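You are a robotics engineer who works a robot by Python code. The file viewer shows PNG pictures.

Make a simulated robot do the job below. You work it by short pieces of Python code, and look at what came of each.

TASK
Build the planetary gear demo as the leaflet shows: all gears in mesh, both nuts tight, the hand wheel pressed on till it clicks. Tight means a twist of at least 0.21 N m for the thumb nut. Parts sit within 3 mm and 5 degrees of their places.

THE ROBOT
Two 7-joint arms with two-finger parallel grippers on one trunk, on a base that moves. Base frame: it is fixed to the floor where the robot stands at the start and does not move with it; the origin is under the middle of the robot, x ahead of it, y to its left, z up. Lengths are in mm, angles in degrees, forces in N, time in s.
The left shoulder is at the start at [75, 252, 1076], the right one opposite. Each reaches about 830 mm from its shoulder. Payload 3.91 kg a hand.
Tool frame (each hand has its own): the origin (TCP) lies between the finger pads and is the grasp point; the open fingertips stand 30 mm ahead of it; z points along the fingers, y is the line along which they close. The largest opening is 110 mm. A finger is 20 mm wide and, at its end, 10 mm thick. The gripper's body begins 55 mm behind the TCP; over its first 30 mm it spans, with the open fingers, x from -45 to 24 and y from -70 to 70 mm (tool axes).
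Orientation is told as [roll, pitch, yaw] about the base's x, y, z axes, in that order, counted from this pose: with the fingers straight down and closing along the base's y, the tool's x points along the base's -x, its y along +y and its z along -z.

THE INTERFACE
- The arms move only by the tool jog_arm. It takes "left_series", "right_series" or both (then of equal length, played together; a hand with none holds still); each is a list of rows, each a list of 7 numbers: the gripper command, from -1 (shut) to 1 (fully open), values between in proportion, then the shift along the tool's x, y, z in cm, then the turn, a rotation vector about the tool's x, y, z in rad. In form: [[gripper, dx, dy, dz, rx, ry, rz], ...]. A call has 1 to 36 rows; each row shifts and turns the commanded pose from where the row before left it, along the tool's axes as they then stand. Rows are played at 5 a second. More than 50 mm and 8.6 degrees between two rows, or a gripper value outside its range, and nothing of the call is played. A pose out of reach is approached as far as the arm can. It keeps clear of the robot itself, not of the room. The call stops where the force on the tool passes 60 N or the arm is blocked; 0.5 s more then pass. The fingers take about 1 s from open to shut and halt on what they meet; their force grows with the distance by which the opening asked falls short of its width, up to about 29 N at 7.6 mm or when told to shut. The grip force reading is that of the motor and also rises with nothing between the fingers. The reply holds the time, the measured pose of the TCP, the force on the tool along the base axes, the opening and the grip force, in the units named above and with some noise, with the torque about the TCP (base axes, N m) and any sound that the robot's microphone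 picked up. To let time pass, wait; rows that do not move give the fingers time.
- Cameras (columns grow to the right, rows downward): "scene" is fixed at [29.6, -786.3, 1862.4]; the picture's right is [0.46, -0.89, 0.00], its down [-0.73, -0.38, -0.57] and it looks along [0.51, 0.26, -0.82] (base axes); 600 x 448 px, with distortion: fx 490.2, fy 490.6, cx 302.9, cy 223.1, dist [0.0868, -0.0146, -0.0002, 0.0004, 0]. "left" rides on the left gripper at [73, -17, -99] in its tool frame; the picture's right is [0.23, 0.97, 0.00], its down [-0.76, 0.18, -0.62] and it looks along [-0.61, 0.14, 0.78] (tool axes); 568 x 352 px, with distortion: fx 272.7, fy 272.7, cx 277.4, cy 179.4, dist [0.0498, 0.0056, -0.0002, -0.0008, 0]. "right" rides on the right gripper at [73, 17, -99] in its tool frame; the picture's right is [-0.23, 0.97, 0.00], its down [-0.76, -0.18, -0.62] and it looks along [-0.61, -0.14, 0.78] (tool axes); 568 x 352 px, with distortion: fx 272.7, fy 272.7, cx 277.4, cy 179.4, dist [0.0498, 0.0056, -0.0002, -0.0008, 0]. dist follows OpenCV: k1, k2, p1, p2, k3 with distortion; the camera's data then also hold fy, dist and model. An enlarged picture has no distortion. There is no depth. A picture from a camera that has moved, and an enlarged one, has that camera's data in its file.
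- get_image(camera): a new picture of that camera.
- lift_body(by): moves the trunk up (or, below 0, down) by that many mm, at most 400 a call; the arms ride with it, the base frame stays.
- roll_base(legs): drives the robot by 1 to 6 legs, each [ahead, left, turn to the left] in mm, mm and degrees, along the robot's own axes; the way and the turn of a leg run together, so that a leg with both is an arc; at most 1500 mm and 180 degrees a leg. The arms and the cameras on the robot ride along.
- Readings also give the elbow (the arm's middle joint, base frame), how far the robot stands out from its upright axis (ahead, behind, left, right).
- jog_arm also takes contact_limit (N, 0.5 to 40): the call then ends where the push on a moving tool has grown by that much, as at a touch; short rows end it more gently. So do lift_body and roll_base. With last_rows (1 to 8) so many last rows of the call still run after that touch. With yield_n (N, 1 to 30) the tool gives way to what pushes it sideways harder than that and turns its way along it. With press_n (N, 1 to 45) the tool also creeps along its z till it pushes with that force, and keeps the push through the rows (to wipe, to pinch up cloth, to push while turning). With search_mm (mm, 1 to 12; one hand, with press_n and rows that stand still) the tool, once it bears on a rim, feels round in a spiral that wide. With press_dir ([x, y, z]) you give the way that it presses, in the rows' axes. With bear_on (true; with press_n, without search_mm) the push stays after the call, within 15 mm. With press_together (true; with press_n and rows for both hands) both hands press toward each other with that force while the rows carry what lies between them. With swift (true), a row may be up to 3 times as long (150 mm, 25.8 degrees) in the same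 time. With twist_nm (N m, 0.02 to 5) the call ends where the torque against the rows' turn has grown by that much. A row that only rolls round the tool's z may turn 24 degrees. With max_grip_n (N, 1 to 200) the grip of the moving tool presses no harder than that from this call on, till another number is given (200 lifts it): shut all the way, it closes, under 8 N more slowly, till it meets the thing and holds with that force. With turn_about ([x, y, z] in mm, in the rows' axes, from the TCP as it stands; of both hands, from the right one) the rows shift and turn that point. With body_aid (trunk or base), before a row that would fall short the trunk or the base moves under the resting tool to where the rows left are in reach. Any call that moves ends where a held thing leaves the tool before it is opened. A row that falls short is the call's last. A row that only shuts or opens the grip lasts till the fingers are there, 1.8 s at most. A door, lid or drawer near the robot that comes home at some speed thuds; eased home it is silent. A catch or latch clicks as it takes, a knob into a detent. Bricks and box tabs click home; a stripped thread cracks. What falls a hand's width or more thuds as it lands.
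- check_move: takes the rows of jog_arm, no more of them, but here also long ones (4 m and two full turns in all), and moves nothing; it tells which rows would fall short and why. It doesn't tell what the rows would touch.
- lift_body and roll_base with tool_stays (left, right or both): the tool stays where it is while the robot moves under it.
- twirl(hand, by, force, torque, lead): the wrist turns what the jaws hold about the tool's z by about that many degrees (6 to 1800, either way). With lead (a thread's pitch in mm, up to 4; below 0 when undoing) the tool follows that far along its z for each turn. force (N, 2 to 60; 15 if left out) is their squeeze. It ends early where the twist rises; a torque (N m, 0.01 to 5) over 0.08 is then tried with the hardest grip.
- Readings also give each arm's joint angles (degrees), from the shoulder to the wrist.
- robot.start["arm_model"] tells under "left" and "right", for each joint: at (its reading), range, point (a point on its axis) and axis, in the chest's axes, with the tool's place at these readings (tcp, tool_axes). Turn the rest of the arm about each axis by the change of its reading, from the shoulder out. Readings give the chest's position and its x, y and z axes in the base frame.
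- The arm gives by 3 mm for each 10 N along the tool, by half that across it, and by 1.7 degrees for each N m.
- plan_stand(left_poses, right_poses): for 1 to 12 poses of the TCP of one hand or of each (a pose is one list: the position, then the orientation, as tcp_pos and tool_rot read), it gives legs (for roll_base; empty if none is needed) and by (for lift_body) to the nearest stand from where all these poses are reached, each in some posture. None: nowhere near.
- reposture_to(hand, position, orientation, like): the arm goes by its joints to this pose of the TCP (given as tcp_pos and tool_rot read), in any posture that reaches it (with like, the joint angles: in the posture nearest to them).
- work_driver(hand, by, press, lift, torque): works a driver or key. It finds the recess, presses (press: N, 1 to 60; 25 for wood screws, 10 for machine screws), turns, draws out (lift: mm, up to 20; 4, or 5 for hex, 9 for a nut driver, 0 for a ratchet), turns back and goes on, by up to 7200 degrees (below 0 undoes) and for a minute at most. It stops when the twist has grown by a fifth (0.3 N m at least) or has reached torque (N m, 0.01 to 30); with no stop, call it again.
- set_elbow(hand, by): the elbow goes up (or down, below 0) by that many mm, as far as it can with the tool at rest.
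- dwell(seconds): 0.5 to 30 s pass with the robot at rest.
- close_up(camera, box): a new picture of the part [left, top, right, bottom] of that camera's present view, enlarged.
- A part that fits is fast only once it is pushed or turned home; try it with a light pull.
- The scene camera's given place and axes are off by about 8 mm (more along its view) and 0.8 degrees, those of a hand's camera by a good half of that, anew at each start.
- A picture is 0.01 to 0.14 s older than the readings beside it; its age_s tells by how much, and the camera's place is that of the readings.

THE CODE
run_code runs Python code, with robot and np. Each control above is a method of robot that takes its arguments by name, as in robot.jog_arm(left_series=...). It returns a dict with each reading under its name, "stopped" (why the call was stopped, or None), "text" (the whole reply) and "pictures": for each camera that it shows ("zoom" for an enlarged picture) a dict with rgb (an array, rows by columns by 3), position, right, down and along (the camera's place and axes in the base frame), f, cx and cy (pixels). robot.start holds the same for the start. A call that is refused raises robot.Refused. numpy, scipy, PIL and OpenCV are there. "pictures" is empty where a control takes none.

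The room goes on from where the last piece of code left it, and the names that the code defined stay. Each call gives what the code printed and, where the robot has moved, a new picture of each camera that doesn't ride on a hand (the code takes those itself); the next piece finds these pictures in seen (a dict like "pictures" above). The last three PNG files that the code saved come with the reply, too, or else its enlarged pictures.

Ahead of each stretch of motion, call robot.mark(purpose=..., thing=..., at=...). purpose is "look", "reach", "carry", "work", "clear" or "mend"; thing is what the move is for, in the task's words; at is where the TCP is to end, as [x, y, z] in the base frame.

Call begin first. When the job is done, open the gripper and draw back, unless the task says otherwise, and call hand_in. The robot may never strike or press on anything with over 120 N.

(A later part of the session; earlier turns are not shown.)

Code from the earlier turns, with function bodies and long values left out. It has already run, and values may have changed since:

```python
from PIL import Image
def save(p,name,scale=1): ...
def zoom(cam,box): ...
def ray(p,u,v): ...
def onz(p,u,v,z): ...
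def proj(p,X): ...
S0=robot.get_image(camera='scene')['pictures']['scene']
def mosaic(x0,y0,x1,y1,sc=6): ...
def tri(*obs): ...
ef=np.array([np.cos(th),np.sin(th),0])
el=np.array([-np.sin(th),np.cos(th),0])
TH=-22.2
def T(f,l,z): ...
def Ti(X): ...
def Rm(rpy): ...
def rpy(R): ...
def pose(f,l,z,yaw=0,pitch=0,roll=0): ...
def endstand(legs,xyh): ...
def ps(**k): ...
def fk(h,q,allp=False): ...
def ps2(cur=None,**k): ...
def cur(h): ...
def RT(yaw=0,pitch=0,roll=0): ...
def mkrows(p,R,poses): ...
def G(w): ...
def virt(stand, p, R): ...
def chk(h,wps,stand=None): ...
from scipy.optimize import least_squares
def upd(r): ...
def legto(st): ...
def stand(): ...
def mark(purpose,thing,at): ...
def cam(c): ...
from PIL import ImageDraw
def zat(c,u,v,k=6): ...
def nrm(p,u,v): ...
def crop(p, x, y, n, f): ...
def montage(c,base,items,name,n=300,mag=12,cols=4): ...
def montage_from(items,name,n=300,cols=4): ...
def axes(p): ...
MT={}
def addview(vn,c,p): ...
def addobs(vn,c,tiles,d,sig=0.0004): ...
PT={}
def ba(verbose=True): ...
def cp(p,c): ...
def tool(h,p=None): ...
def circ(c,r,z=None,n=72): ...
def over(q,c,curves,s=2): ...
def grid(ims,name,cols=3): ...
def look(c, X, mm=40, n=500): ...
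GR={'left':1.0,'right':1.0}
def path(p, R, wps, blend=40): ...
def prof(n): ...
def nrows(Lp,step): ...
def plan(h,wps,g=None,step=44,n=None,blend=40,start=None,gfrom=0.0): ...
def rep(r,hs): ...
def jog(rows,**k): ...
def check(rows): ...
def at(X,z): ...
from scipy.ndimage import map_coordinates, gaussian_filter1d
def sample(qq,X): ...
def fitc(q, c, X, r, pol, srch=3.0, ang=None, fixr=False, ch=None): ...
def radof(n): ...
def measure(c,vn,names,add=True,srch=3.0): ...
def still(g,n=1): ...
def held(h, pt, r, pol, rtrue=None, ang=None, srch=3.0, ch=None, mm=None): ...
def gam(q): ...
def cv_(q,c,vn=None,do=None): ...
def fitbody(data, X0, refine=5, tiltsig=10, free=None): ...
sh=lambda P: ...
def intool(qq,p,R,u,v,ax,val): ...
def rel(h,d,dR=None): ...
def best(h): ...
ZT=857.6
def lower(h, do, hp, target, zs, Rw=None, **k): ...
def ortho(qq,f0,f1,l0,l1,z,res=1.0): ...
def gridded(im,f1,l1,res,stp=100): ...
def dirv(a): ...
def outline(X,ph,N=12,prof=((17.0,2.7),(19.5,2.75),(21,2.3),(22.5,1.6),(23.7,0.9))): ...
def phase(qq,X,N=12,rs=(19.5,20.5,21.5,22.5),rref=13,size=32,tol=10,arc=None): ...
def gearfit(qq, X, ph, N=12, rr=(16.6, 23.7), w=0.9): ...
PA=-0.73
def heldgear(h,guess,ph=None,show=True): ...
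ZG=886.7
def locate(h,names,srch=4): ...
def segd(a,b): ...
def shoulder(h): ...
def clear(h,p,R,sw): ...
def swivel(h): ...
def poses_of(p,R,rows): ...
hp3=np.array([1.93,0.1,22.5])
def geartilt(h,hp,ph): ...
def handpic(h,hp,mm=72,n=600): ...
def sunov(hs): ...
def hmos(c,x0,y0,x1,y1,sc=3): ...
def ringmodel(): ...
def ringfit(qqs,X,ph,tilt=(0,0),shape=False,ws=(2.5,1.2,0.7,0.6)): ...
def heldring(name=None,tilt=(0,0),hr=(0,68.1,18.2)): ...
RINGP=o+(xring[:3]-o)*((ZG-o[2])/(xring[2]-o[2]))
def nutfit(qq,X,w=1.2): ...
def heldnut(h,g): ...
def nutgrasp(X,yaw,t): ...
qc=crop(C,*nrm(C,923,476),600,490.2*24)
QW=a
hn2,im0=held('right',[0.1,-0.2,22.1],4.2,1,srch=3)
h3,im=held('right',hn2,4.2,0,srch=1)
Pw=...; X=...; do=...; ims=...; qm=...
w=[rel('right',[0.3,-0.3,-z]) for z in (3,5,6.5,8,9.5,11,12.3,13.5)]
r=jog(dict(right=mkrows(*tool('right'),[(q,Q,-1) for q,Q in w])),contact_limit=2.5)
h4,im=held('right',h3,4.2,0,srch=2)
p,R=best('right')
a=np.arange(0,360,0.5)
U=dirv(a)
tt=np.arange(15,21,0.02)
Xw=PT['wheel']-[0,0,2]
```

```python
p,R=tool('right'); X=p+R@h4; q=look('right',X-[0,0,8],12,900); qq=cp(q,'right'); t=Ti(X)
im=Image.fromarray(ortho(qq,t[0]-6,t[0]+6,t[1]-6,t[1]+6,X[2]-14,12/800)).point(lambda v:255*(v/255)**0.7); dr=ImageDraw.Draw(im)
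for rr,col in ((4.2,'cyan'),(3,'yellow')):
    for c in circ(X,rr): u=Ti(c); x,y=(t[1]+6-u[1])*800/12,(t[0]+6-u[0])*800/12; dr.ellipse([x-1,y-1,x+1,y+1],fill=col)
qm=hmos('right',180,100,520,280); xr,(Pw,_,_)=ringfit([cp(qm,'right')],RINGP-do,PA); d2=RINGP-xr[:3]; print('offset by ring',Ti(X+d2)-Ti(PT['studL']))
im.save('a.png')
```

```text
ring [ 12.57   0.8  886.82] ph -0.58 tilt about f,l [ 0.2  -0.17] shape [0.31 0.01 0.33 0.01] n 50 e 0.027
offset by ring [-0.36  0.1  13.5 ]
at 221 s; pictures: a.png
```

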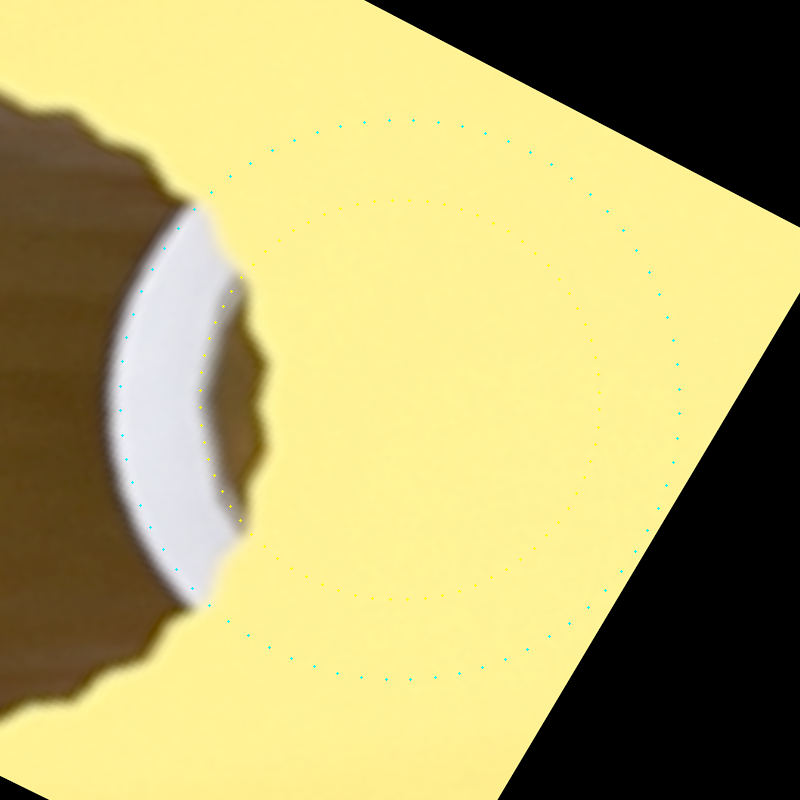

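```python
w=[rel('right',[0.12,-0.65,-z]) for z in (0,0.8,2,3.3,4.6,5.9,7,8)]
r=jog(dict(right=mkrows(*tool('right'),[(q,Q,-1) for q,Q in w])),contact_limit=3)
h4,im=held('right',h3,4.2,0,srch=2); p,R=best('right'); print('nut top',Ti(p+R@h4))
grid([over(handpic('right',h3,40),'right',[],1)],'a.png')
```

```text
right t 222.7 tab [  8.01  77.61 927.03] rot [  -0.3    57.09 -109.99] read-cam [-1.34  0.97  0.07] F [-0.9, 1.4, -0.4] M [0.03, 0.04, 0.03] w 29.2 8.0 
   q [117.2, 15.0, -93.8, 110.9, -144.3, 50.7, 63.7] elbow [  54. -366. 1052.] chest z 1086.1
  !! None ["right joints allow a turn about the tool's z of: [170.0, -290.0]"]
held [-0.34 -0.11 21.42] r 4.157 e 0.040 
nut top [ 13.08  94.61 915.15]
at 223 s; pictures: scene, a.png
```

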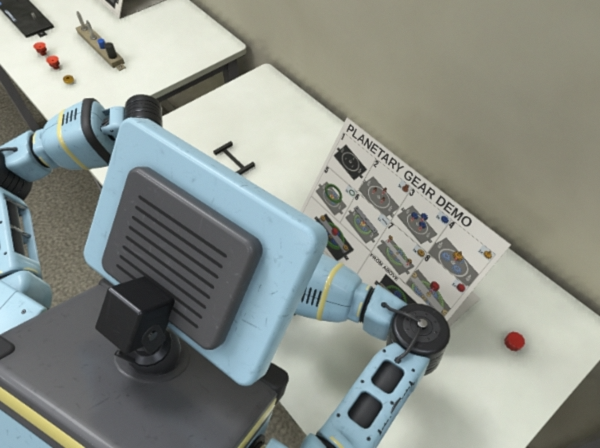

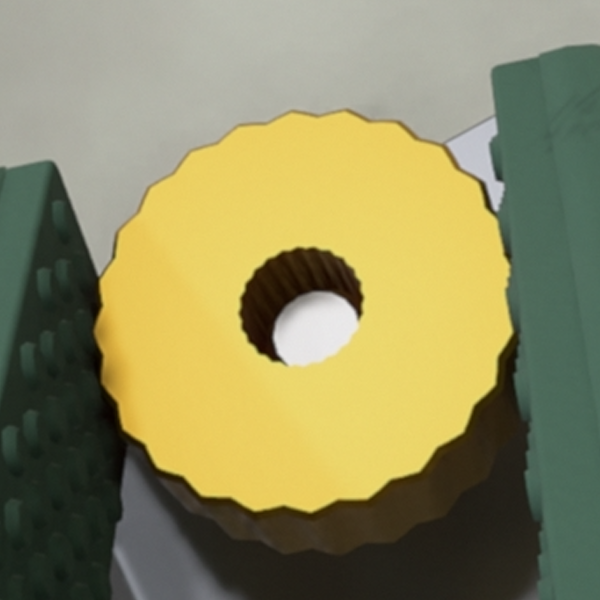

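```python
p,R=best('right'); GR['right']=G(40); Rw=RT(-141); tw=at(PT['wheel'],945)
rr_=still(G(40),3)+plan('right',[(p-70*R[:,2]+[0,0,35],R),(T(70,-300,1010),RT(-125,25)),(T(170,-478,985),RT(-141,3)),(tw,Rw)],G(52),start=(p,R),gfrom=0.3,blend=60)
print(len(rr_),[(min(clear('right',q,Q,0)[0].values()),round(segd(q+Q@hp3,q)-38),clear('right',q,Q,0)[-1]) for q,Q in poses_of(p,R,rr_)])
tg=at(PT['studL'],932.5); rl=plan('left',[(at(tg,985),RT(-72)),(tg,RT(-72))],G(44),start=best('left'),blend=25,step=30); rl=still(GR['left'],len(rr_)-len(rl))+rl
if min(min(clear('right',q,Q,0)[0].values()) for q,Q in poses_of(p,R,rr_))>25 and check(dict(left=rl,right=rr_)):
    mark('reach','thumb nut',tg); r=jog(dict(left=rl,right=rr_))
    hl,im=heldnut('left',[0,0,18.5]); grid([im,Image.fromarray(look('right',PT['wheel'],60,600)['rgb'])],'a.png'); save(cam('left'),'b.png',2)
```

```text
23 [(118, 104, 414), (118, 104, 414), (118, 104, 414), (121, 109, 404), (127, 123, 386), (139, 142, 361), (155, 145, 342), (166, 136, 327), (160, 127, 315), (154, 117, 308), (147, 108, 306), (140, 98, 307), (133, 89, 312), (122, 77, 323), (107, 61, 342), (96, 41, 366), (71, 30, 393), (53, 43, 422), (45, 60, 457), (48, 72, 491), (47, 81, 529), (42, 92, 555), (43, 99, 569)]
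left t 228.0 tab [ 14.96  93.73 930.61] rot [  0.27   0.21 -72.23] read-cam [-0.37 -0.03  1.19] F [0.4, -0.3, 0.7] M [0.0, 0.01, -0.01] w 42.8 0.1 
   q [124.2, 33.6, -85.8, 102.0, 93.2, -95.2, -21.8] elbow [-206.  308. 1092.] chest z 1086.2
right t 228.0 tab [ 281.88 -474.83  944.25] rot [   0.13    0.09 -141.29] read-cam [ 0.12 -0.36  0.55] F [-0.2, -0.2, 0.1] M [-0.04, -0.01, 0.02] w 51.9 0.1 
   q [131.8, 56.5, -96.4, 67.3, -85.6, 94.2, -10.0] elbow [   0. -596. 1112.] chest z 1086.2
  !! None ["left joints allow a turn about the tool's z of: [150.0, -190.0]", "right joints allow a turn about the tool's z of: [180.0, -160.0]"]
held [-0.93 -1.24 18.49] r 4.306 e 0.045 
nut [ 14.13  92.6  912.11] r 14.596 e 0.239 n 240
nut in tool [-0.21 -1.41 17.29]
at 228 s; pictures: scene, a.png, b.png
```

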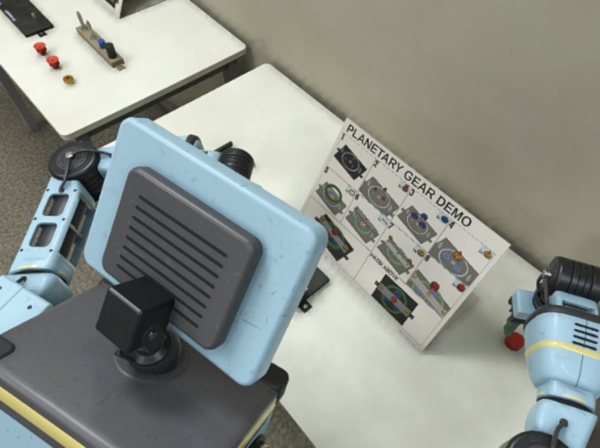

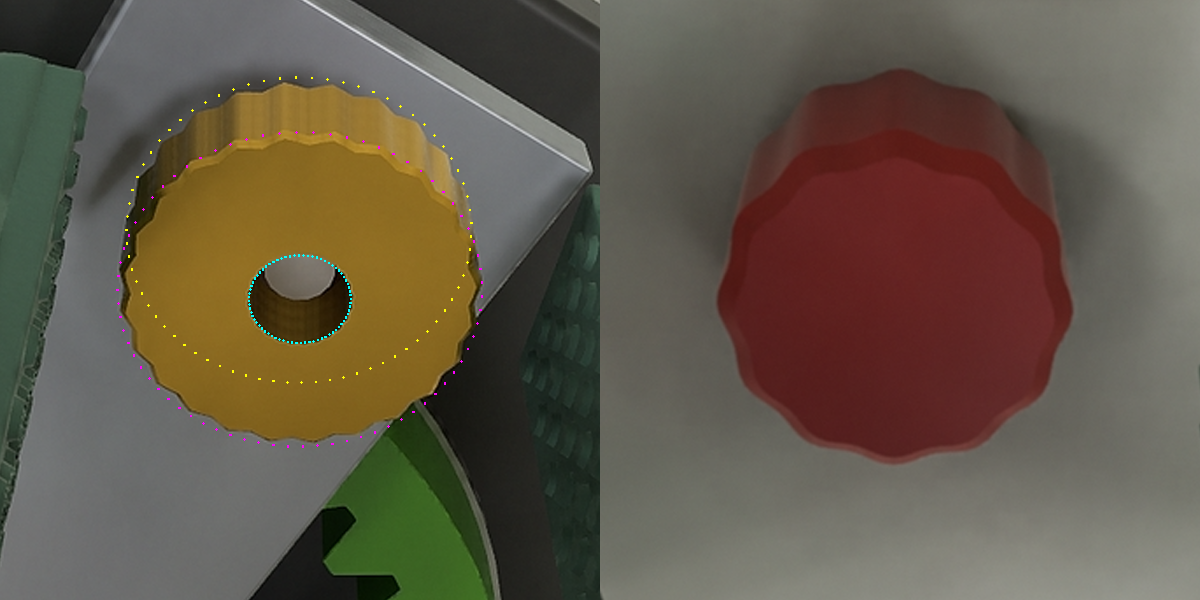

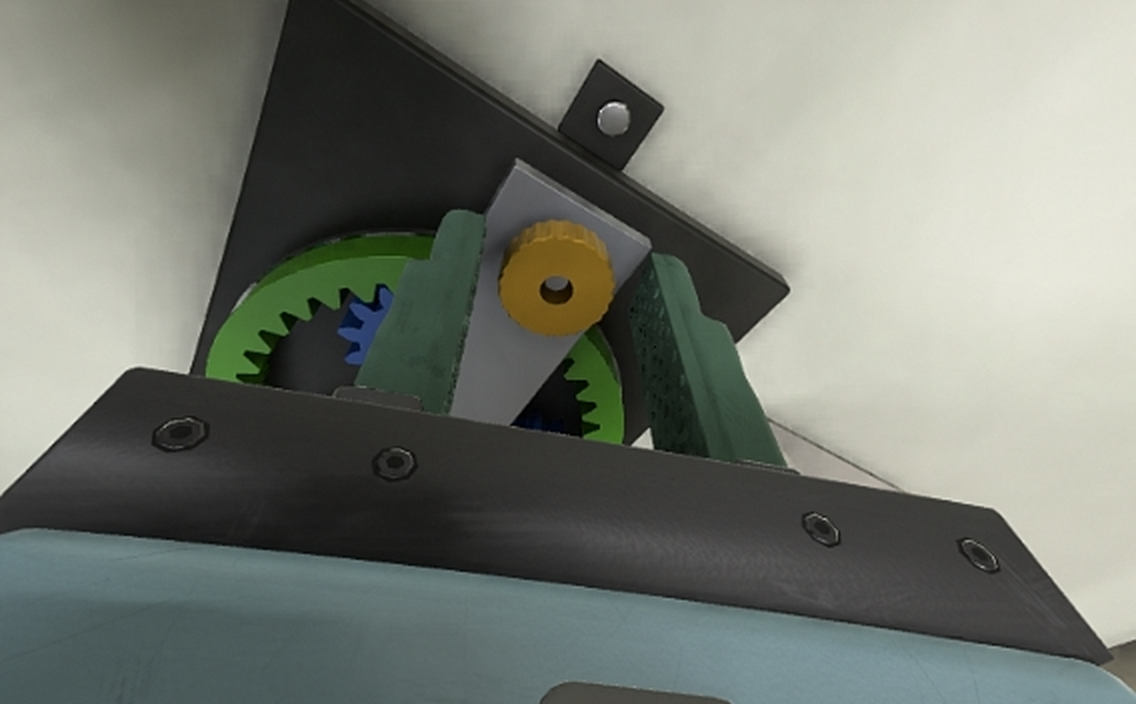

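```python
mark('work','thumb nut',at(PT['studL'],927))
r=jog(dict(left=[[G(35),-0.02,-0.16,-0.11,0,0,0]]),max_grip_n=200)
hl,im=heldnut('left',[0,0.2,18.4])
if np.hypot(hl[0],hl[1]-0.2)<0.8:
    r=upd(robot.twirl(hand='left',by=1800,force=12,torque=0.32,lead=1.25)); rep(r,['left','right']); GR['left']=G(r['left_width'])
    hl,im=heldnut('left',[0,0.2,18.4]); grid([im],'a.png'); save(cam('left'),'b.png',2)
```

```text
left t 228.5 tab [ 13.69  94.73 932.06] rot [  0.32   0.27 -71.69] read-cam [-1.47  0.07  0.84] F [0.3, -0.2, -0.1] M [0.03, 0.02, 0.0] w 35.0 0.1 
   q [124.2, 33.8, -85.7, 102.3, 93.3, -95.3, -21.1] elbow [-206.  313. 1092.] chest z 1086.2
  !! None ["left joints allow a turn about the tool's z of: [150.0, -190.0]"]
held [-0.6   0.14 18.4 ] r 4.253 e 0.045 
nut [ 13.99  94.35 913.66] r 14.461 e 0.231 n 240
nut in tool [-0.55  0.12 18.31]
left t 298.1 tab [ 14.53  93.11 925.85] rot [ 0.23  0.01 24.72] read-cam [-2.03  1.38  1.05] F [-0.2, -0.3, 0.4] M [0.01, -0.02, 0.0] w 45.2 0.0 
   q [102.0, 27.6, -57.4, 102.3, 76.6, -115.9, 73.3] elbow [-194.  282.  993.] chest z 1086.8
right t 298.1 tab [ 282.34 -475.01  944.31] rot [   0.14    0.35 -141.25] read-cam [0.47 0.68 0.19] F [0.2, 0.7, 0.4] M [0.03, -0.01, 0.03] w 51.9 0.0 
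   q [131.6, 56.5, -96.4, 67.5, -85.7, 93.9, -9.8] elbow [   1. -597. 1110.] chest z 1086.8
  !! the twist at the wrist rose to the torque asked for ['fingers rolled: 1457.0', 'strokes: 12', 'stopped: the twist at the wrist rose to the torque asked for']
held [-0.84  0.24 18.4 ] r 4.256 e 0.043 
nut [ 15.16  93.6  907.45] r 14.532 e 0.257 n 240
nut in tool [-0.44  0.14 17.73]
at 298 s; pictures: scene, a.png, b.png
```

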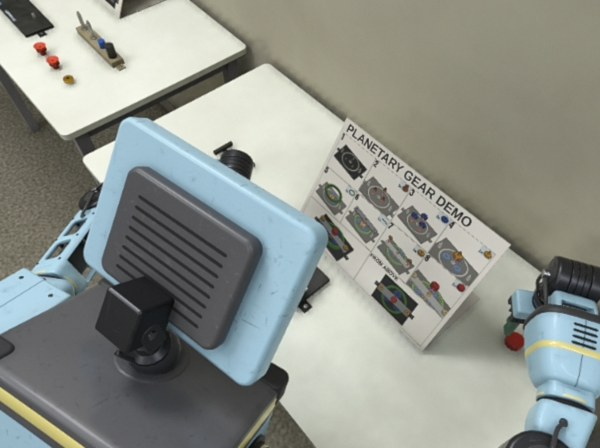

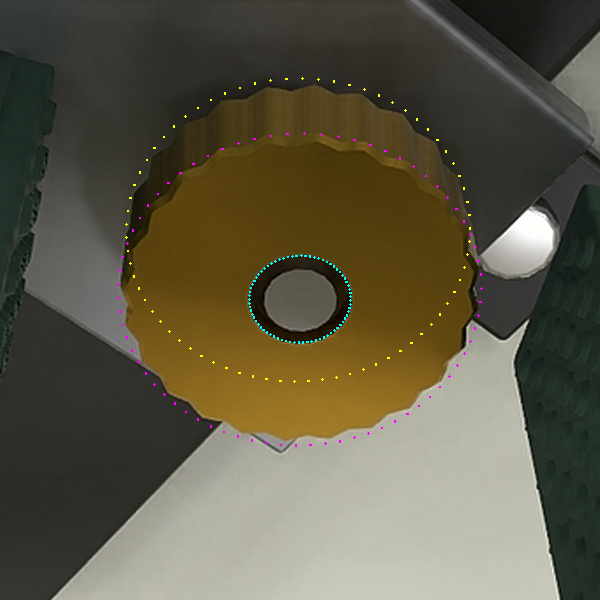

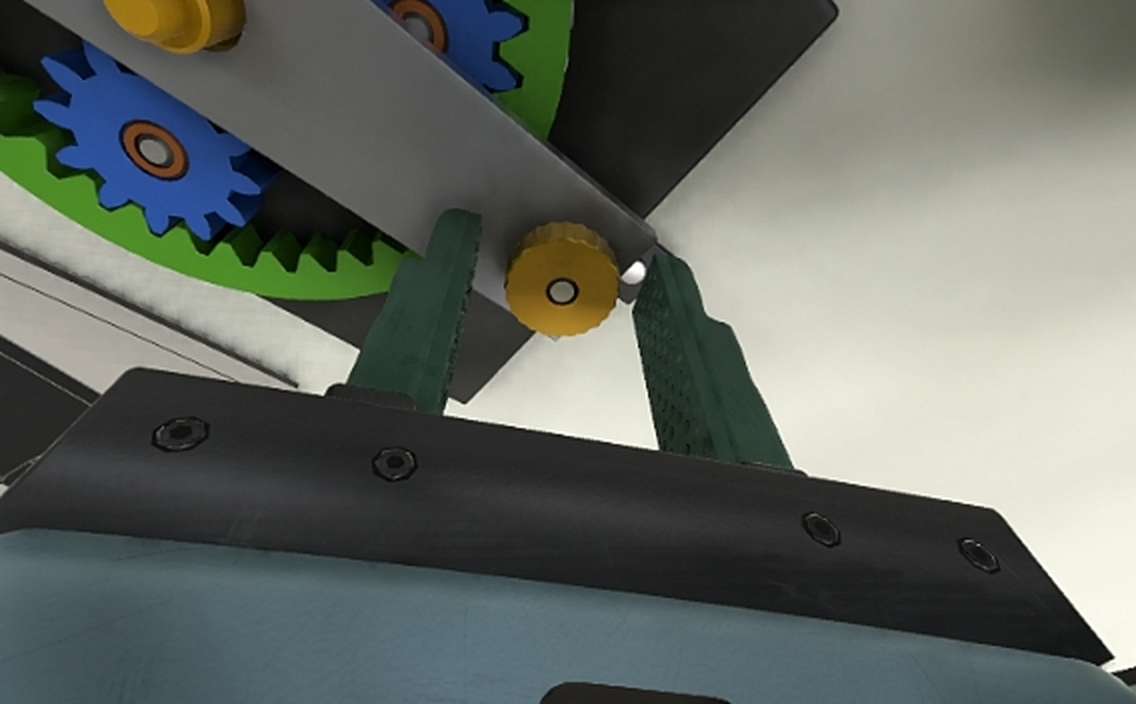

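```python
def wheelfit(qq,X,ph,r=15.9,amp=0.45,w=1.0):
    X=np.array(X,float);a=np.arange(0,360,1.5);U=dirv(a);x=np.r_[X[:2],r,amp,ph]
    mod=lambda x,a:x[2]+x[3]*np.cos(np.radians(12*(a-x[4])))
    for it in range(4):
        t=np.arange(-w,w,0.02);rr=mod(x,a);s=sample(qq,X+U[:,None]*(rr[:,None]+t)[...,None]);g=np.linalg.norm(gaussian_filter1d(s,4,axis=1,order=1),axis=2)
        g=g*(gaussian_filter1d((s[...,0]>1.6*s[...,1])*1.0,8,axis=1)>0.99); ok=(g.max(1)>0.25); E=X+U*(rr+t[g.argmax(1)])[:,None]
        def res(x):
            d=E[ok]-np.r_[x[:2],X[2]]; return np.linalg.norm(d,axis=1)-mod(x,np.degrees(np.arctan2(d@el,d@ef)))
        s_=least_squares(res,x,loss='cauchy',f_scale=0.12);x=s_.x;X[:2]=x[:2];w=max(0.6,w*0.8)
    print('wheel',Ti(X),x[2:],'e %.3f n %d'%(np.median(np.abs(s_.fun)),ok.sum()));return X,x,X+U*mod(x,a)[:,None]
qw=look('right',PT['wheel'],60,600); qq=cp(qw,'right'); dR_=best('right')[0]-tool('right')[0]
m=(qw['rgb'][...,0]>1.7*qw['rgb'][...,1].astype(float)); ys,xs=np.nonzero(m); X=onz(qq,(xs.min()+xs.max())/2,ys.max()-155,876-dR_[2])
X,xw,cvv=wheelfit(qq,X,-6,w=1.5); RW=xw[2]; iw=over(qw,'right',[cvv],1)
def camat(h,p,R):
    q=dict(cam(h)); q['position']=p+R@MT[h][0]; q['right'],q['down'],q['along']=(R@MT[h][1]).T; return cp(q,h)
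for c in [(20,175,1000,-10),(30,175,1010,0),(10,175,1020,0),(0,180,1020,10),(0,185,1040,10),(20,185,1020,-10)]: print(c,proj(camat('left',T(*c[:3]),RT(c[3])),[at(PT['pinC'],905),at(PT['pinC'],935)]).round().tolist())
grid([iw],'a.png')
```

```text
wheel [ 284.33 -473.46  875.9 ] [17.   0.4 -6.1] e 0.071 n 232
(20, 175, 1000, -10) [[11.0, 56.0], [-31.0, 70.0]]
(30, 175, 1010, 0) [[-9.0, -24.0], [-60.0, -22.0]]
(10, 175, 1020, 0) [[19.0, 14.0], [-21.0, 22.0]]
(0, 180, 1020, 10) [[-5.0, -31.0], [-54.0, -30.0]]
(0, 185, 1040, 10) [[10.0, -36.0], [-32.0, -36.0]]
(20, 185, 1020, -10) [[17.0, 47.0], [-21.0, 59.0]]
at 298 s; pictures: a.png
```

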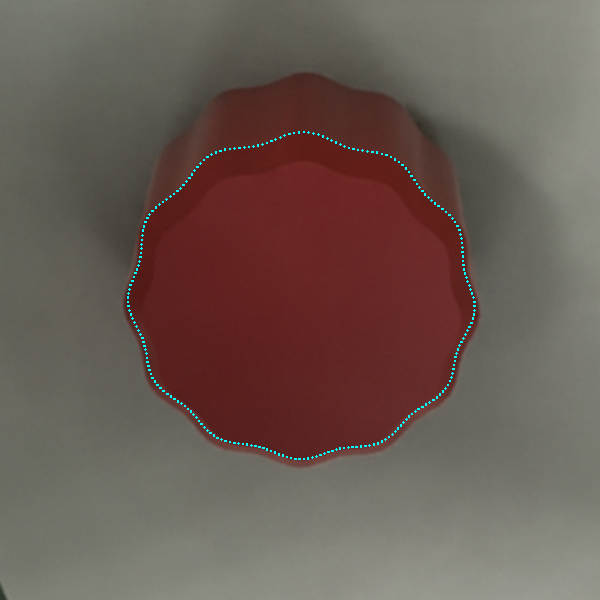

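```python
def wheelfit(qq,X,ph,r=17.5,amp=0.45,w=0.7):
    X=np.array(X,float);a=np.arange(0,360,1.5);U=dirv(a);x=np.r_[X[:2],r,amp,ph]
    mod=lambda x,a:x[2]+x[3]*np.cos(np.radians(12*(a-x[4])))
    for it in range(4):
        t=np.arange(-w,w,0.02);rr=mod(x,a);s=sample(qq,X+U[:,None]*(rr[:,None]+t)[...,None]);g=np.linalg.norm(gaussian_filter1d(s,4,axis=1,order=1),axis=2)
        ok=(g.max(1)>0.2)&(s[:,0,0]>1.5*s[:,0,1]); E=X+U*(rr+t[g.argmax(1)])[:,None]
        def res(x):
            d=E[ok]-np.r_[x[:2],X[2]]; return np.linalg.norm(d,axis=1)-mod(x,np.degrees(np.arctan2(d@el,d@ef)))
        s_=least_squares(res,x,loss='cauchy',f_scale=0.12);x=s_.x;X[:2]=x[:2];w=max(0.5,w*0.8)
    print('wheel',Ti(X),x[2:],'e %.3f n %d'%(np.median(np.abs(s_.fun)),ok.sum()));return X,x,X+U*mod(x,a)[:,None]
Xo,xo,c1=wheelfit(qq,onz(qq,301,305,874.3-dR_[2]),-6.1); Xi,xi,c2=wheelfit(qq,onz(qq,301,315,876.2-dR_[2]),-6.1,15.8); RW=xo[2]
iw=over(qw,'right',[c1,c2,c1-[0,0,874.3-ZT]],1)
tg=at(Xo+dR_,ZT+32.5); y=xo[4]+15-150
p,R=best('left'); rl=plan('left',[(at(p,985),R),(T(-20,280,1030),R)],start=(p,R),blend=25)
rr_=plan('right',[(at(tg,918),RT(y)),(tg,RT(y))],G(48),start=best('right'),n=len(rl),blend=8)
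if check(dict(left=rl,right=rr_)):
    mark('reach','hand wheel',tg); r=jog(dict(left=rl,right=rr_))
    def heldwheel(g,w=0.8):
        p,R=tool('right'); q=handpic('right',g,56); qq=cp(q,'right'); X,x,c=wheelfit(qq,p+R@np.array(g,float),rpy(R)[2]-TH+15,RW,w=w); o=qq['position']
        print('in tool',R.T@(X-p),'by size',R.T@(o+(X-o)*RW/x[2]-p)); return R.T@(X-p),R.T@(o+(X-o)*RW/x[2]-p),over(q,'right',[c,c-[0,0,874.3-ZT]],1)
    hw0,hw,im=heldwheel([0,0,15.8],1.2); grid([iw,im],'a.png')
```

```text
wheel [ 283.19 -473.94  874.2 ] [17.63  0.43 -6.17] e 0.020 n 240
wheel [ 283.13 -473.97  876.1 ] [15.7   0.38 -6.2 ] e 0.020 n 240
left t 300.2 tab [ -19.46  282.15 1031.18] rot [ 0.25  0.07 24.84] read-cam [-0.19  0.71  0.32] F [0.9, 0.3, -0.2] M [-0.01, 0.03, 0.0] w 45.2 0.0 
   q [134.4, 52.6, -83.6, 92.0, 98.6, -106.5, 47.8] elbow [-303.  368. 1133.] chest z 1087.1
right t 300.2 tab [ 282.9  -473.73  890.1 ] rot [   0.19   -0.2  -141.19] read-cam [0.27 1.51 1.1 ] F [0.3, -1.0, 0.1] M [-0.03, -0.01, 0.01] w 49.0 0.0 
   q [126.4, 56.6, -97.8, 68.1, -86.3, 88.0, -9.5] elbow [   2. -600. 1090.] chest z 1087.1
  !! None ["left joints allow a turn about the tool's z of: [220.0, -120.0]", "right joints allow a turn about the tool's z of: [180.0, -160.0]"]
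wheel [ 283.02 -473.45  874.3 ] [  17.64    0.44 -125.92] e 0.074 n 240
in tool [ 0.33 -0.2  15.8 ] by size [ 0.36 -0.19 15.75]
at 300 s; pictures: scene, a.png
```

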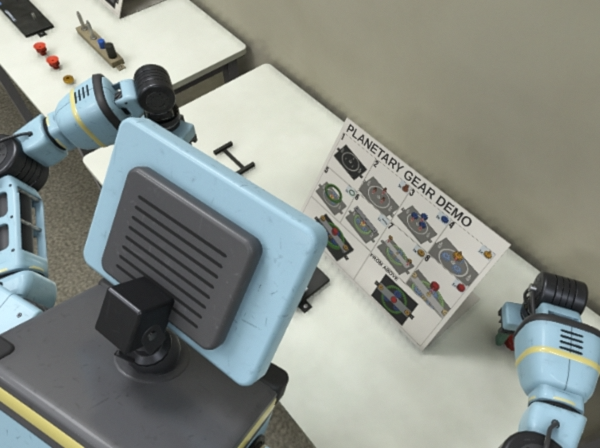

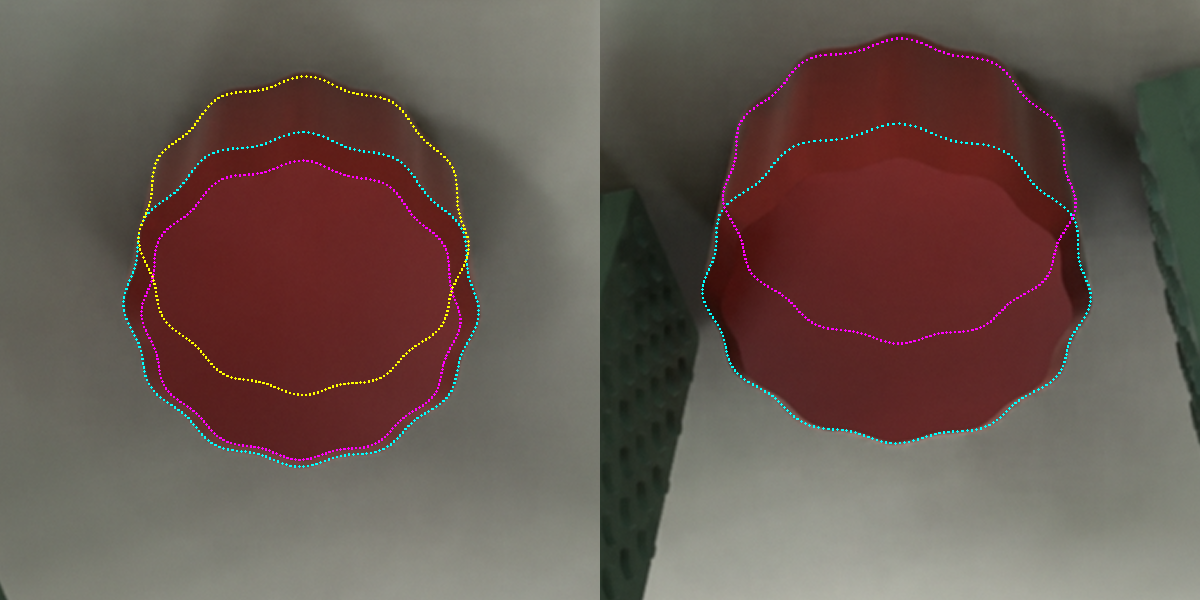

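```python
r=jog(dict(right=[[G(42),0.05,0,0,0,0,0]]+still(-1)),max_grip_n=10)
RW=17.57; hw0,hw,im0=heldwheel([0.1,-0.2,15.35])
p,R=best('right'); Rp=RT(y); tg=at(PT['pinC'],962)+dirv(y)[0]*21
rows=plan('right',[(at(p,955)-6*el,R),(T(165,-478,990),Rp),(T(70,-300,990),Rp),(at(tg,975)-40*el,Rp),(tg,Rp)],start=(p,R),blend=45)
mn=[(min(clear('right',q,Q,0)[0].values()),round(segd(q+Q@hp3,q)-38)) for q,Q in poses_of(p,R,rows)]; print(mn)
if 33<r['right_width']<37 and np.min(mn)>22 and check(dict(right=rows)):
    mark('carry','hand wheel',at(PT['pinC'],940)); r=jog(dict(right=rows)); hw1,hw,im=heldwheel(hw0)
    qm=hmos('right',80,0,500,260); xr,(Pw,_,_)=ringfit([cp(qm,'right')],RINGP-(best('right')[0]-tool('right')[0]),PA); do=RINGP-xr[:3]; print('do',do)
    SP=at(PT['pinC'],914.8); q=look('right',SP-do,22,400); X,rr,e=fitc(q,'right',SP-do,3.6,0,1.0); print('spigot',Ti(X+do),rr,e)
    over(qm,'right',[Pw],1).save('a.png'); grid([im0,im,over(q,'right',[circ(X,rr)],1)],'b.png')
```

```text
right t 301.7 tab [ 284.05 -474.07  891.17] rot [  -0.21   -0.24 -141.19] read-cam [ 0.33  0.16 -1.17] F [0.2, 0.6, 0.1] M [-0.04, 0.01, 0.02] w 35.5 8.0 
   q [126.2, 56.4, -97.6, 67.5, -86.0, 88.0, -9.8] elbow [   3. -597. 1090.] chest z 1087.2
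  !! None ["right joints allow a turn about the tool's z of: [180.0, -160.0]"]
wheel [ 283.33 -473.96  875.82] [  17.69    0.41 -126.09] e 0.096 n 223
in tool [-0.43 -0.49 15.35] by size [ 0.08 -0.34 14.62]
[(53, 115), (49, 106), (48, 90), (52, 78), (48, 71), (43, 57), (40, 37), (55, 35), (73, 51), (89, 67), (101, 79), (111, 89), (121, 99), (131, 109), (141, 119), (149, 127), (147, 125), (145, 123)]
right t 305.7 tab [ -6.05 -12.72 960.87] rot [   0.1    -0.08 -141.2 ] read-cam [-0.29  0.09  0.83] F [0.0, -0.4, -0.7] M [-0.03, 0.02, -0.01] w 35.4 8.0 
   q [135.2, 6.5, -93.1, 91.9, -76.2, 88.3, 64.2] elbow [  33. -320. 1154.] chest z 1087.1
  !! None ["right joints allow a turn about the tool's z of: [110.0, -230.0]"]
wheel [ -6.69 -12.67 945.52] [  17.7     0.42 -126.08] e 0.078 n 222
in tool [-0.45 -0.47 15.35] by size [ 0.07 -0.32 14.6 ]
ring [ 11.18  -0.61 887.36] ph -0.58 tilt about f,l [ 0.08 -0.11] shape [0.31 0.01 0.33 0.01] n 88 e 0.034
do [ 0.68 -0.45 -0.66]
spigot [ 11.65  -0.65 914.8 ] 3.792337519334105 0.02044933738723209
at 306 s; pictures: scene, a.png, b.png
```

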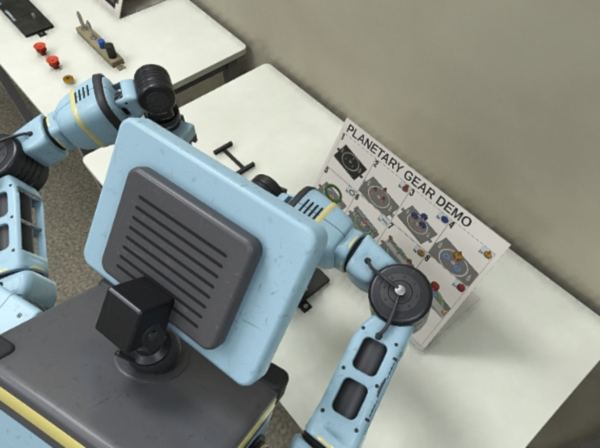

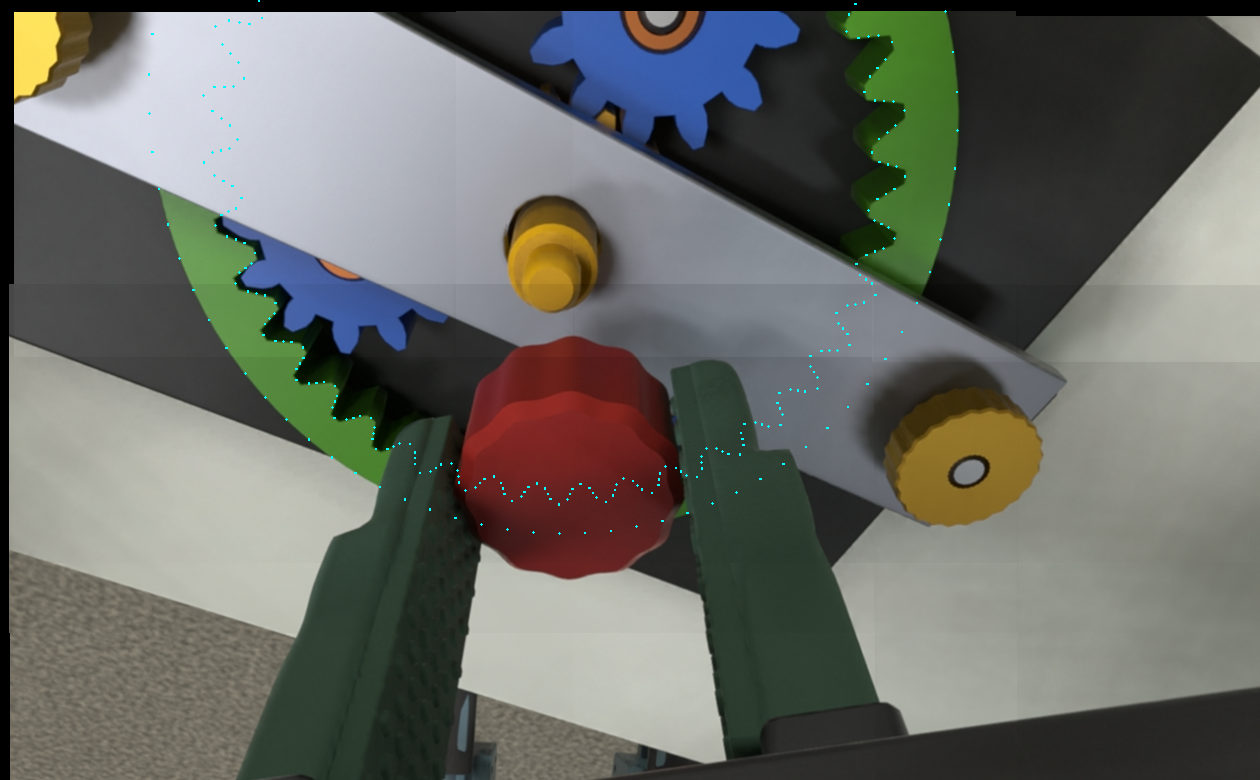

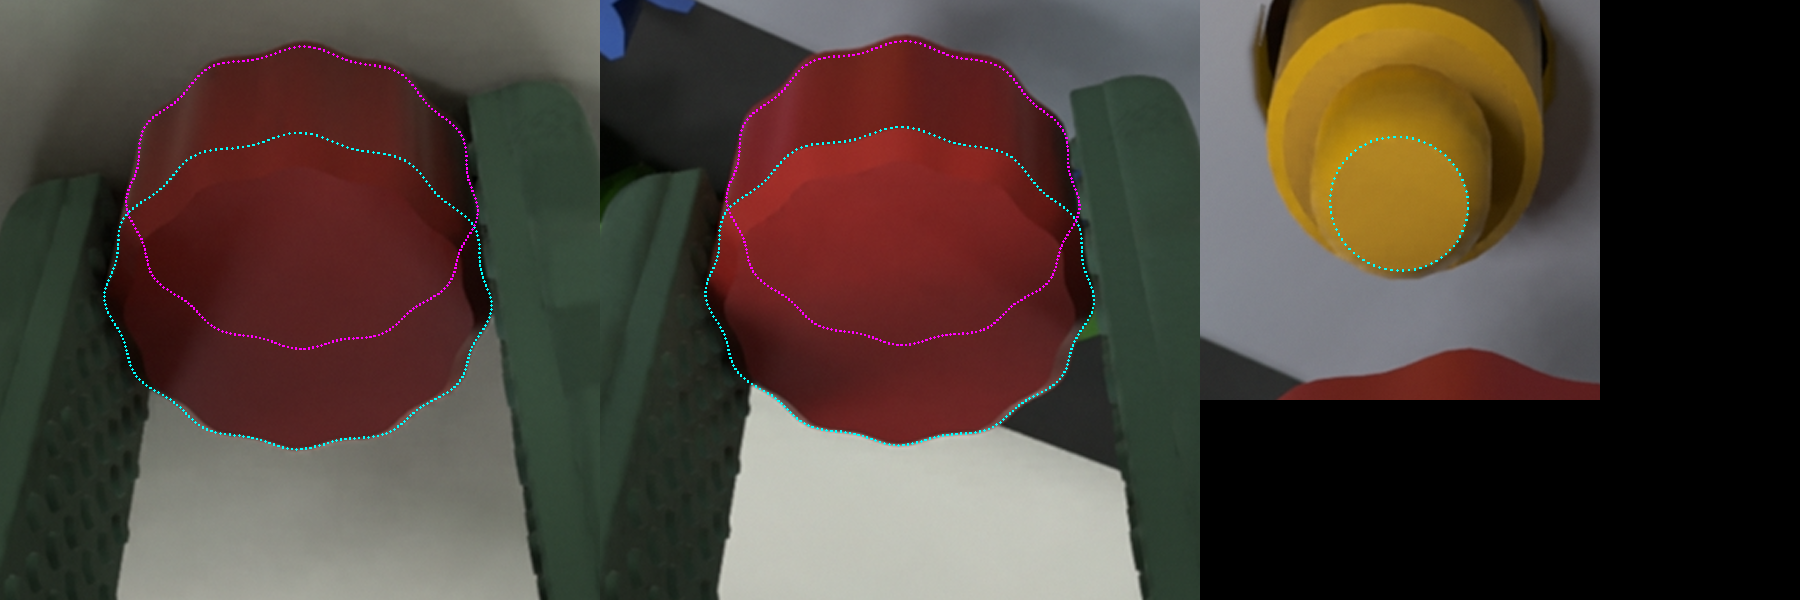

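```python
do2,ims=locate('right',['studR']); hw=np.array([0.2,-0.28,14.5]); SPm=X+do
p,R=tool('right'); tg=at(SPm,950-14.5)-R@hw
r=jog(dict(right=plan('right',[(tg+[0,0,4],R),(tg,R)],start=(p+do,R),step=12,blend=4)))
def whereis():
    qm=hmos('right',80,0,500,260); xr,(Pw,_,_)=ringfit([cp(qm,'right')],RINGP-(best('right')[0]-tool('right')[0]),PA); d=RINGP-xr[:3]; p,R=tool('right'); return d,p+d,R,qm
do,p,R,qm=whereis(); d2,_=locate('right',['studR','pinF']); print('offset',Ti(p+R@hw)-Ti(SPm),'by pins',Ti(p-do+d2+R@hw)-Ti(SPm))
if np.linalg.norm((p+R@hw-SPm)[:2])<1.2:
    r=lower('right',(do+d2)/2,hw,SPm,list(np.arange(934,923,-1.2)),contact_limit=4)
    do,p,R,qm=whereis(); hw1,hw2,im=heldwheel(hw0); print('tcp',Ti(p),'wheel bottom',Ti(p+R@hw)[2]-18); save(qm,'a.png')
```

```text
studR [1.06 0.39 0.  ] r 3.10 e 0.019 True
  offset [ 0.97 -0.16 -0.19] prior [-0.14  0.04  0.41] res [0.03]
right t 306.8 tab [ 11.31  -0.51 952.17] rot [  -0.06   -0.04 -141.24] read-cam [ 0.02 -0.26 -0.37] F [1.0, -0.2, 0.1] M [0.0, 0.01, -0.01] w 35.4 7.8 
   q [133.9, 4.9, -93.8, 86.9, -77.4, 88.0, 60.8] elbow [  35. -312. 1148.] chest z 1087.1
  !! None ["right joints allow a turn about the tool's z of: [130.0, -230.0]"]
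ring [ 11.16  -0.11 887.68] ph -0.65 tilt about f,l [ 0.19 -0.08] shape [0.31 0.01 0.33 0.01] n 172 e 0.058
   studR [1.4  0.27 0.  ] r 3.10 e 0.019 True
   pinF [ 1.22 -0.34  0.  ] r 2.86 e 0.002 True
  offset [ 0.79 -0.81 -0.73] prior [ 0.01 -0.13 -0.18] res [0.04 0.06]
offset [ 0.45 -0.16 21.88] by pins [ 0.66  0.05 22.14]
offset of part [ 0.55 -0.06 22.01]
right t 309.6 tab [  9.72  -2.56 939.85] rot [   0.07    0.02 -141.38] read-cam [ 2.57 -1.05  0.25] F [0.6, -0.1, -0.3] M [0.0, 0.01, 0.01] w 35.4 8.2 
   q [132.8, 4.9, -94.6, 87.5, -78.4, 87.1, 61.2] elbow [  34. -309. 1138.] chest z 1087.0
  !! stopped in row 10 (right hand): the force on the tool changed by as much as was asked; the commanded pose now lies on the row's line, as far along as the tool got ["right joints allow a turn about the tool's z of: [130.0, -230.0]", 'heard: snap', "stopped in row 10 (right hand): the force on the tool changed by as much as was asked; the commanded pose now lies on the row's line, as far along as the tool got"]
ring [ 10.17  -2.03 887.72] ph -0.75 tilt about f,l [ 0.09 -0.18] shape [0.31 0.01 0.33 0.01] n 175 e 0.058
wheel [  8.97  -2.51 924.5 ] [  17.8     0.41 -126.37] e 0.041 n 217
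in tool [-0.56 -0.53 15.35] by size [ 0.39 -0.26 13.98]
tcp [ 11.54  -1.3  938.83] wheel bottom 906.3308600317766
at 310 s; pictures: scene, a.png
```

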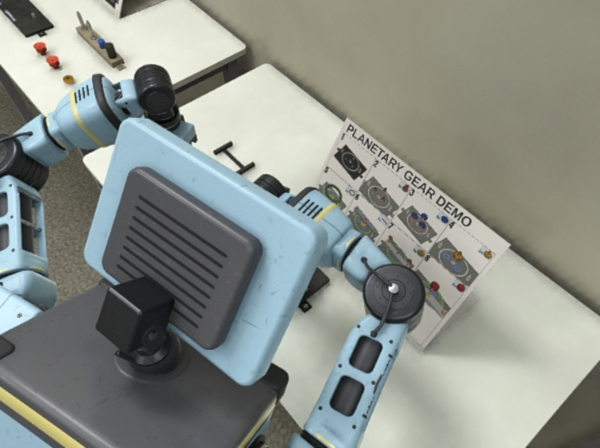

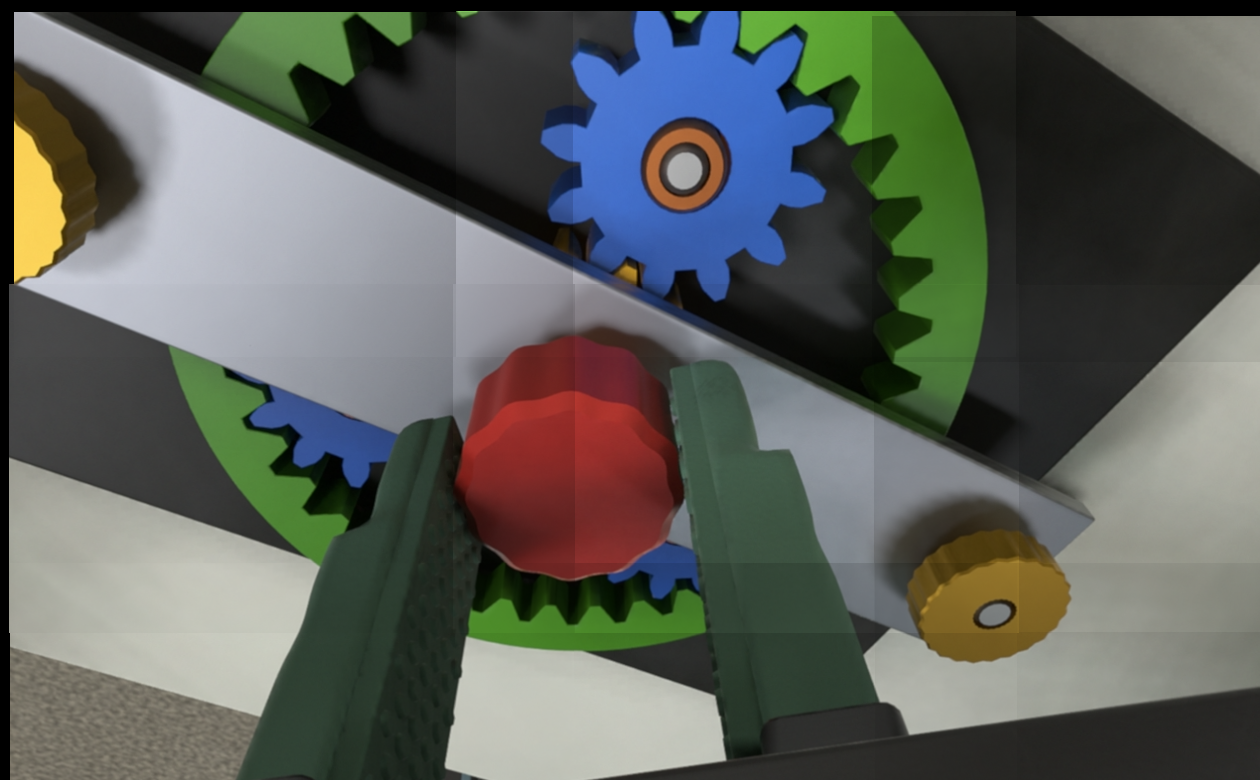

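```python
mark('work','hand wheel',p)
sunpic=lambda:Image.fromarray(look('right',at(PT['pinC'],ZG)+22*ef,30,500)['rgb'])
i0=sunpic()
r=jog(dict(right=[[-1,0,0,-0.08,0,0,0]]*2+[[-1,0,0,-0.03,0,0,0]]*8),contact_limit=2)
do,p,R,qm=whereis(); hw1,hw2,im=heldwheel(hw0); print('tcp',Ti(p)); grid([i0,sunpic(),im],'a.png')
```

```text
right t 311.4 tab [  9.39  -2.08 941.05] rot [   0.04   -0.05 -141.28] read-cam [1.49 0.97 0.35] F [-0.8, 0.3, -1.2] M [-0.03, 0.02, 0.0] w 35.4 8.1 
   q [133.0, 4.9, -94.4, 87.4, -78.3, 87.2, 61.1] elbow [  34. -309. 1138.] chest z 1087.1
  !! stopped in row 7 (right hand): the force on the tool changed by as much as was asked; the commanded pose now lies on the row's line, as far along as the tool got ["right joints allow a turn about the tool's z of: [130.0, -230.0]", "stopped in row 7 (right hand): the force on the tool changed by as much as was asked; the commanded pose now lies on the row's line, as far along as the tool got"]
ring [  9.76  -1.62 887.08] ph -0.64 tilt about f,l [ 0.05 -0.15] shape [0.31 0.01 0.33 0.01] n 175 e 0.058
wheel [  8.63  -2.03 925.69] [  17.82    0.41 -126.19] e 0.040 n 216
in tool [-0.55 -0.52 15.35] by size [ 0.45 -0.24 13.9 ]
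tcp [ 11.62  -1.23 940.67]
at 311 s; pictures: scene, a.png
```

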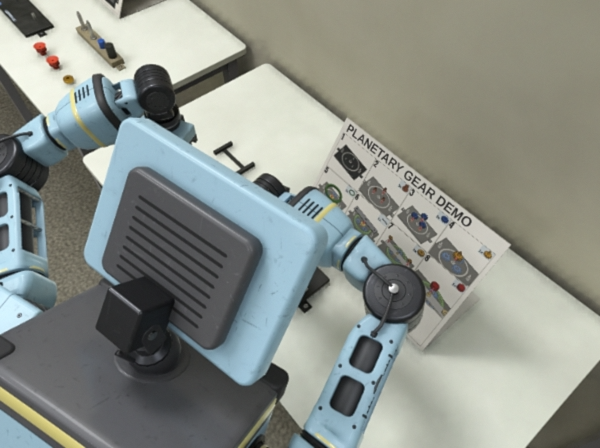

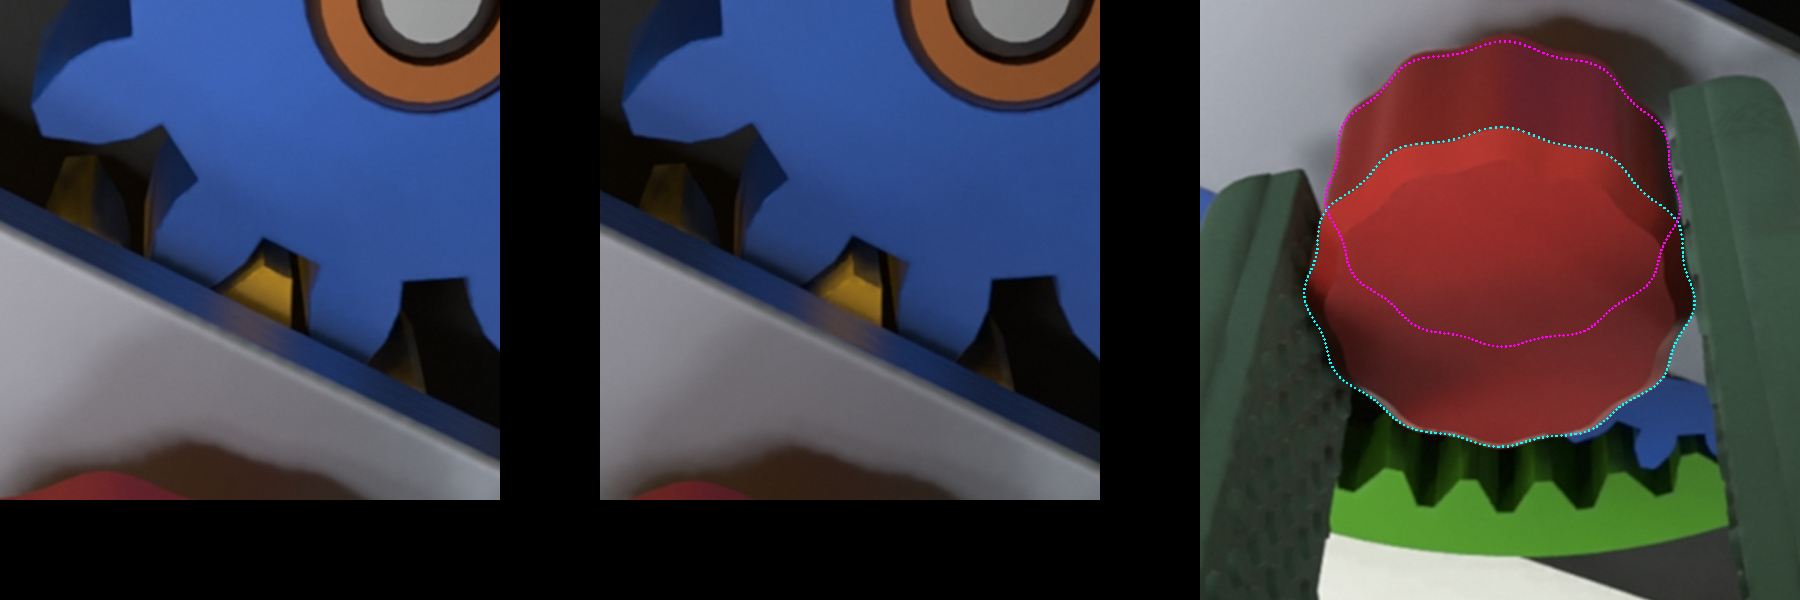

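```python
r=jog(dict(right=[[-1,0,0,0.08,0,0,0]]*7),contact_limit=6)
do,p,R,qm=whereis(); print('tcp',Ti(p))
p,R=best('right'); GR['right']=G(56); tg=at(p,1090)
rows=still(G(56))+plan('right',[(tg,R)],start=(p,R))
if check(dict(right=rows)):
    mark('clear','hand wheel',tg); r=jog(dict(right=rows))
    qm=hmos('right',130,0,450,200,4); qq=cp(qm,'right'); do,ims=locate('right',['studL','studR','pinF']); xr,(Pw,_,_)=ringfit([qq],RINGP-do,PA); print('ring',Ti(xr[:3]+do))
    q=look('right',at(PT['pinC'],924.4)-do,56,600); X,x,c=wheelfit(cp(q,'right'),at(PT['pinC'],924.4)-do,-6.2); print('wheel',Ti(X+do))
    save(qm,'a.png'); S1=cam('scene'); grid([Image.fromarray(S0['rgb']),Image.fromarray(S1['rgb'])],'b.png')
```

```text
right t 313.4 tab [ 11.12  -1.98 938.44] rot [  -0.01    0.05 -141.21] read-cam [-0.44  0.54  0.86] F [-0.2, -0.7, 0.5] M [-0.01, 0.0, -0.01] w 35.4 8.3 
   q [132.8, 4.9, -94.5, 87.5, -78.5, 87.1, 61.2] elbow [  33. -307. 1138.] chest z 1087.0
  !! stopped in row 7 (right hand): the force on the tool changed by as much as was asked; the commanded pose now lies on the row's line, as far along as the tool got ["right joints allow a turn about the tool's z of: [130.0, -230.0]", "stopped in row 7 (right hand): the force on the tool changed by as much as was asked; the commanded pose now lies on the row's line, as far along as the tool got"]
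ring [ 11.59  -1.52 886.34] ph -0.59 tilt about f,l [ 0.18 -0.13] shape [0.31 0.01 0.33 0.01] n 174 e 0.058
tcp [ 11.52  -1.23 938.81]
right t 315.4 tab [   9.51   -0.07 1091.13] rot [   0.19    0.01 -141.22] read-cam [-0.08 -0.54 -0.53] F [-0.4, -0.7, -0.7] M [0.0, -0.01, -0.01] w 55.7 0.1 
   q [144.8, 2.2, -84.7, 75.9, -68.4, 101.2, 56.2] elbow [   8. -304. 1212.] chest z 1087.0
  !! None ["right joints allow a turn about the tool's z of: [130.0, -230.0]"]
   studR [1.35 0.34 0.  ] r 3.17 e 0.019 True
   pinF [ 1.27 -0.09  0.  ] r 2.91 e 0.004 True
  offset [ 1.   -0.57 -0.93] prior [-0.04 -0.27 -0.27] res [0.06 0.07]
ring [ 11.05  -0.48 887.98] ph -0.62 tilt about f,l [ 0.05 -0.08] shape [0.34 0.01 0.34 0.01] n 188 e 0.037
ring [ 12.19  -0.63 887.04]
wheel [ 10.5   -0.48 925.33] [17.6   0.42 -6.15] e 0.039 n 240
wheel [ 11.64  -0.62 924.4 ]
at 315 s; pictures: scene, a.png, b.png
```

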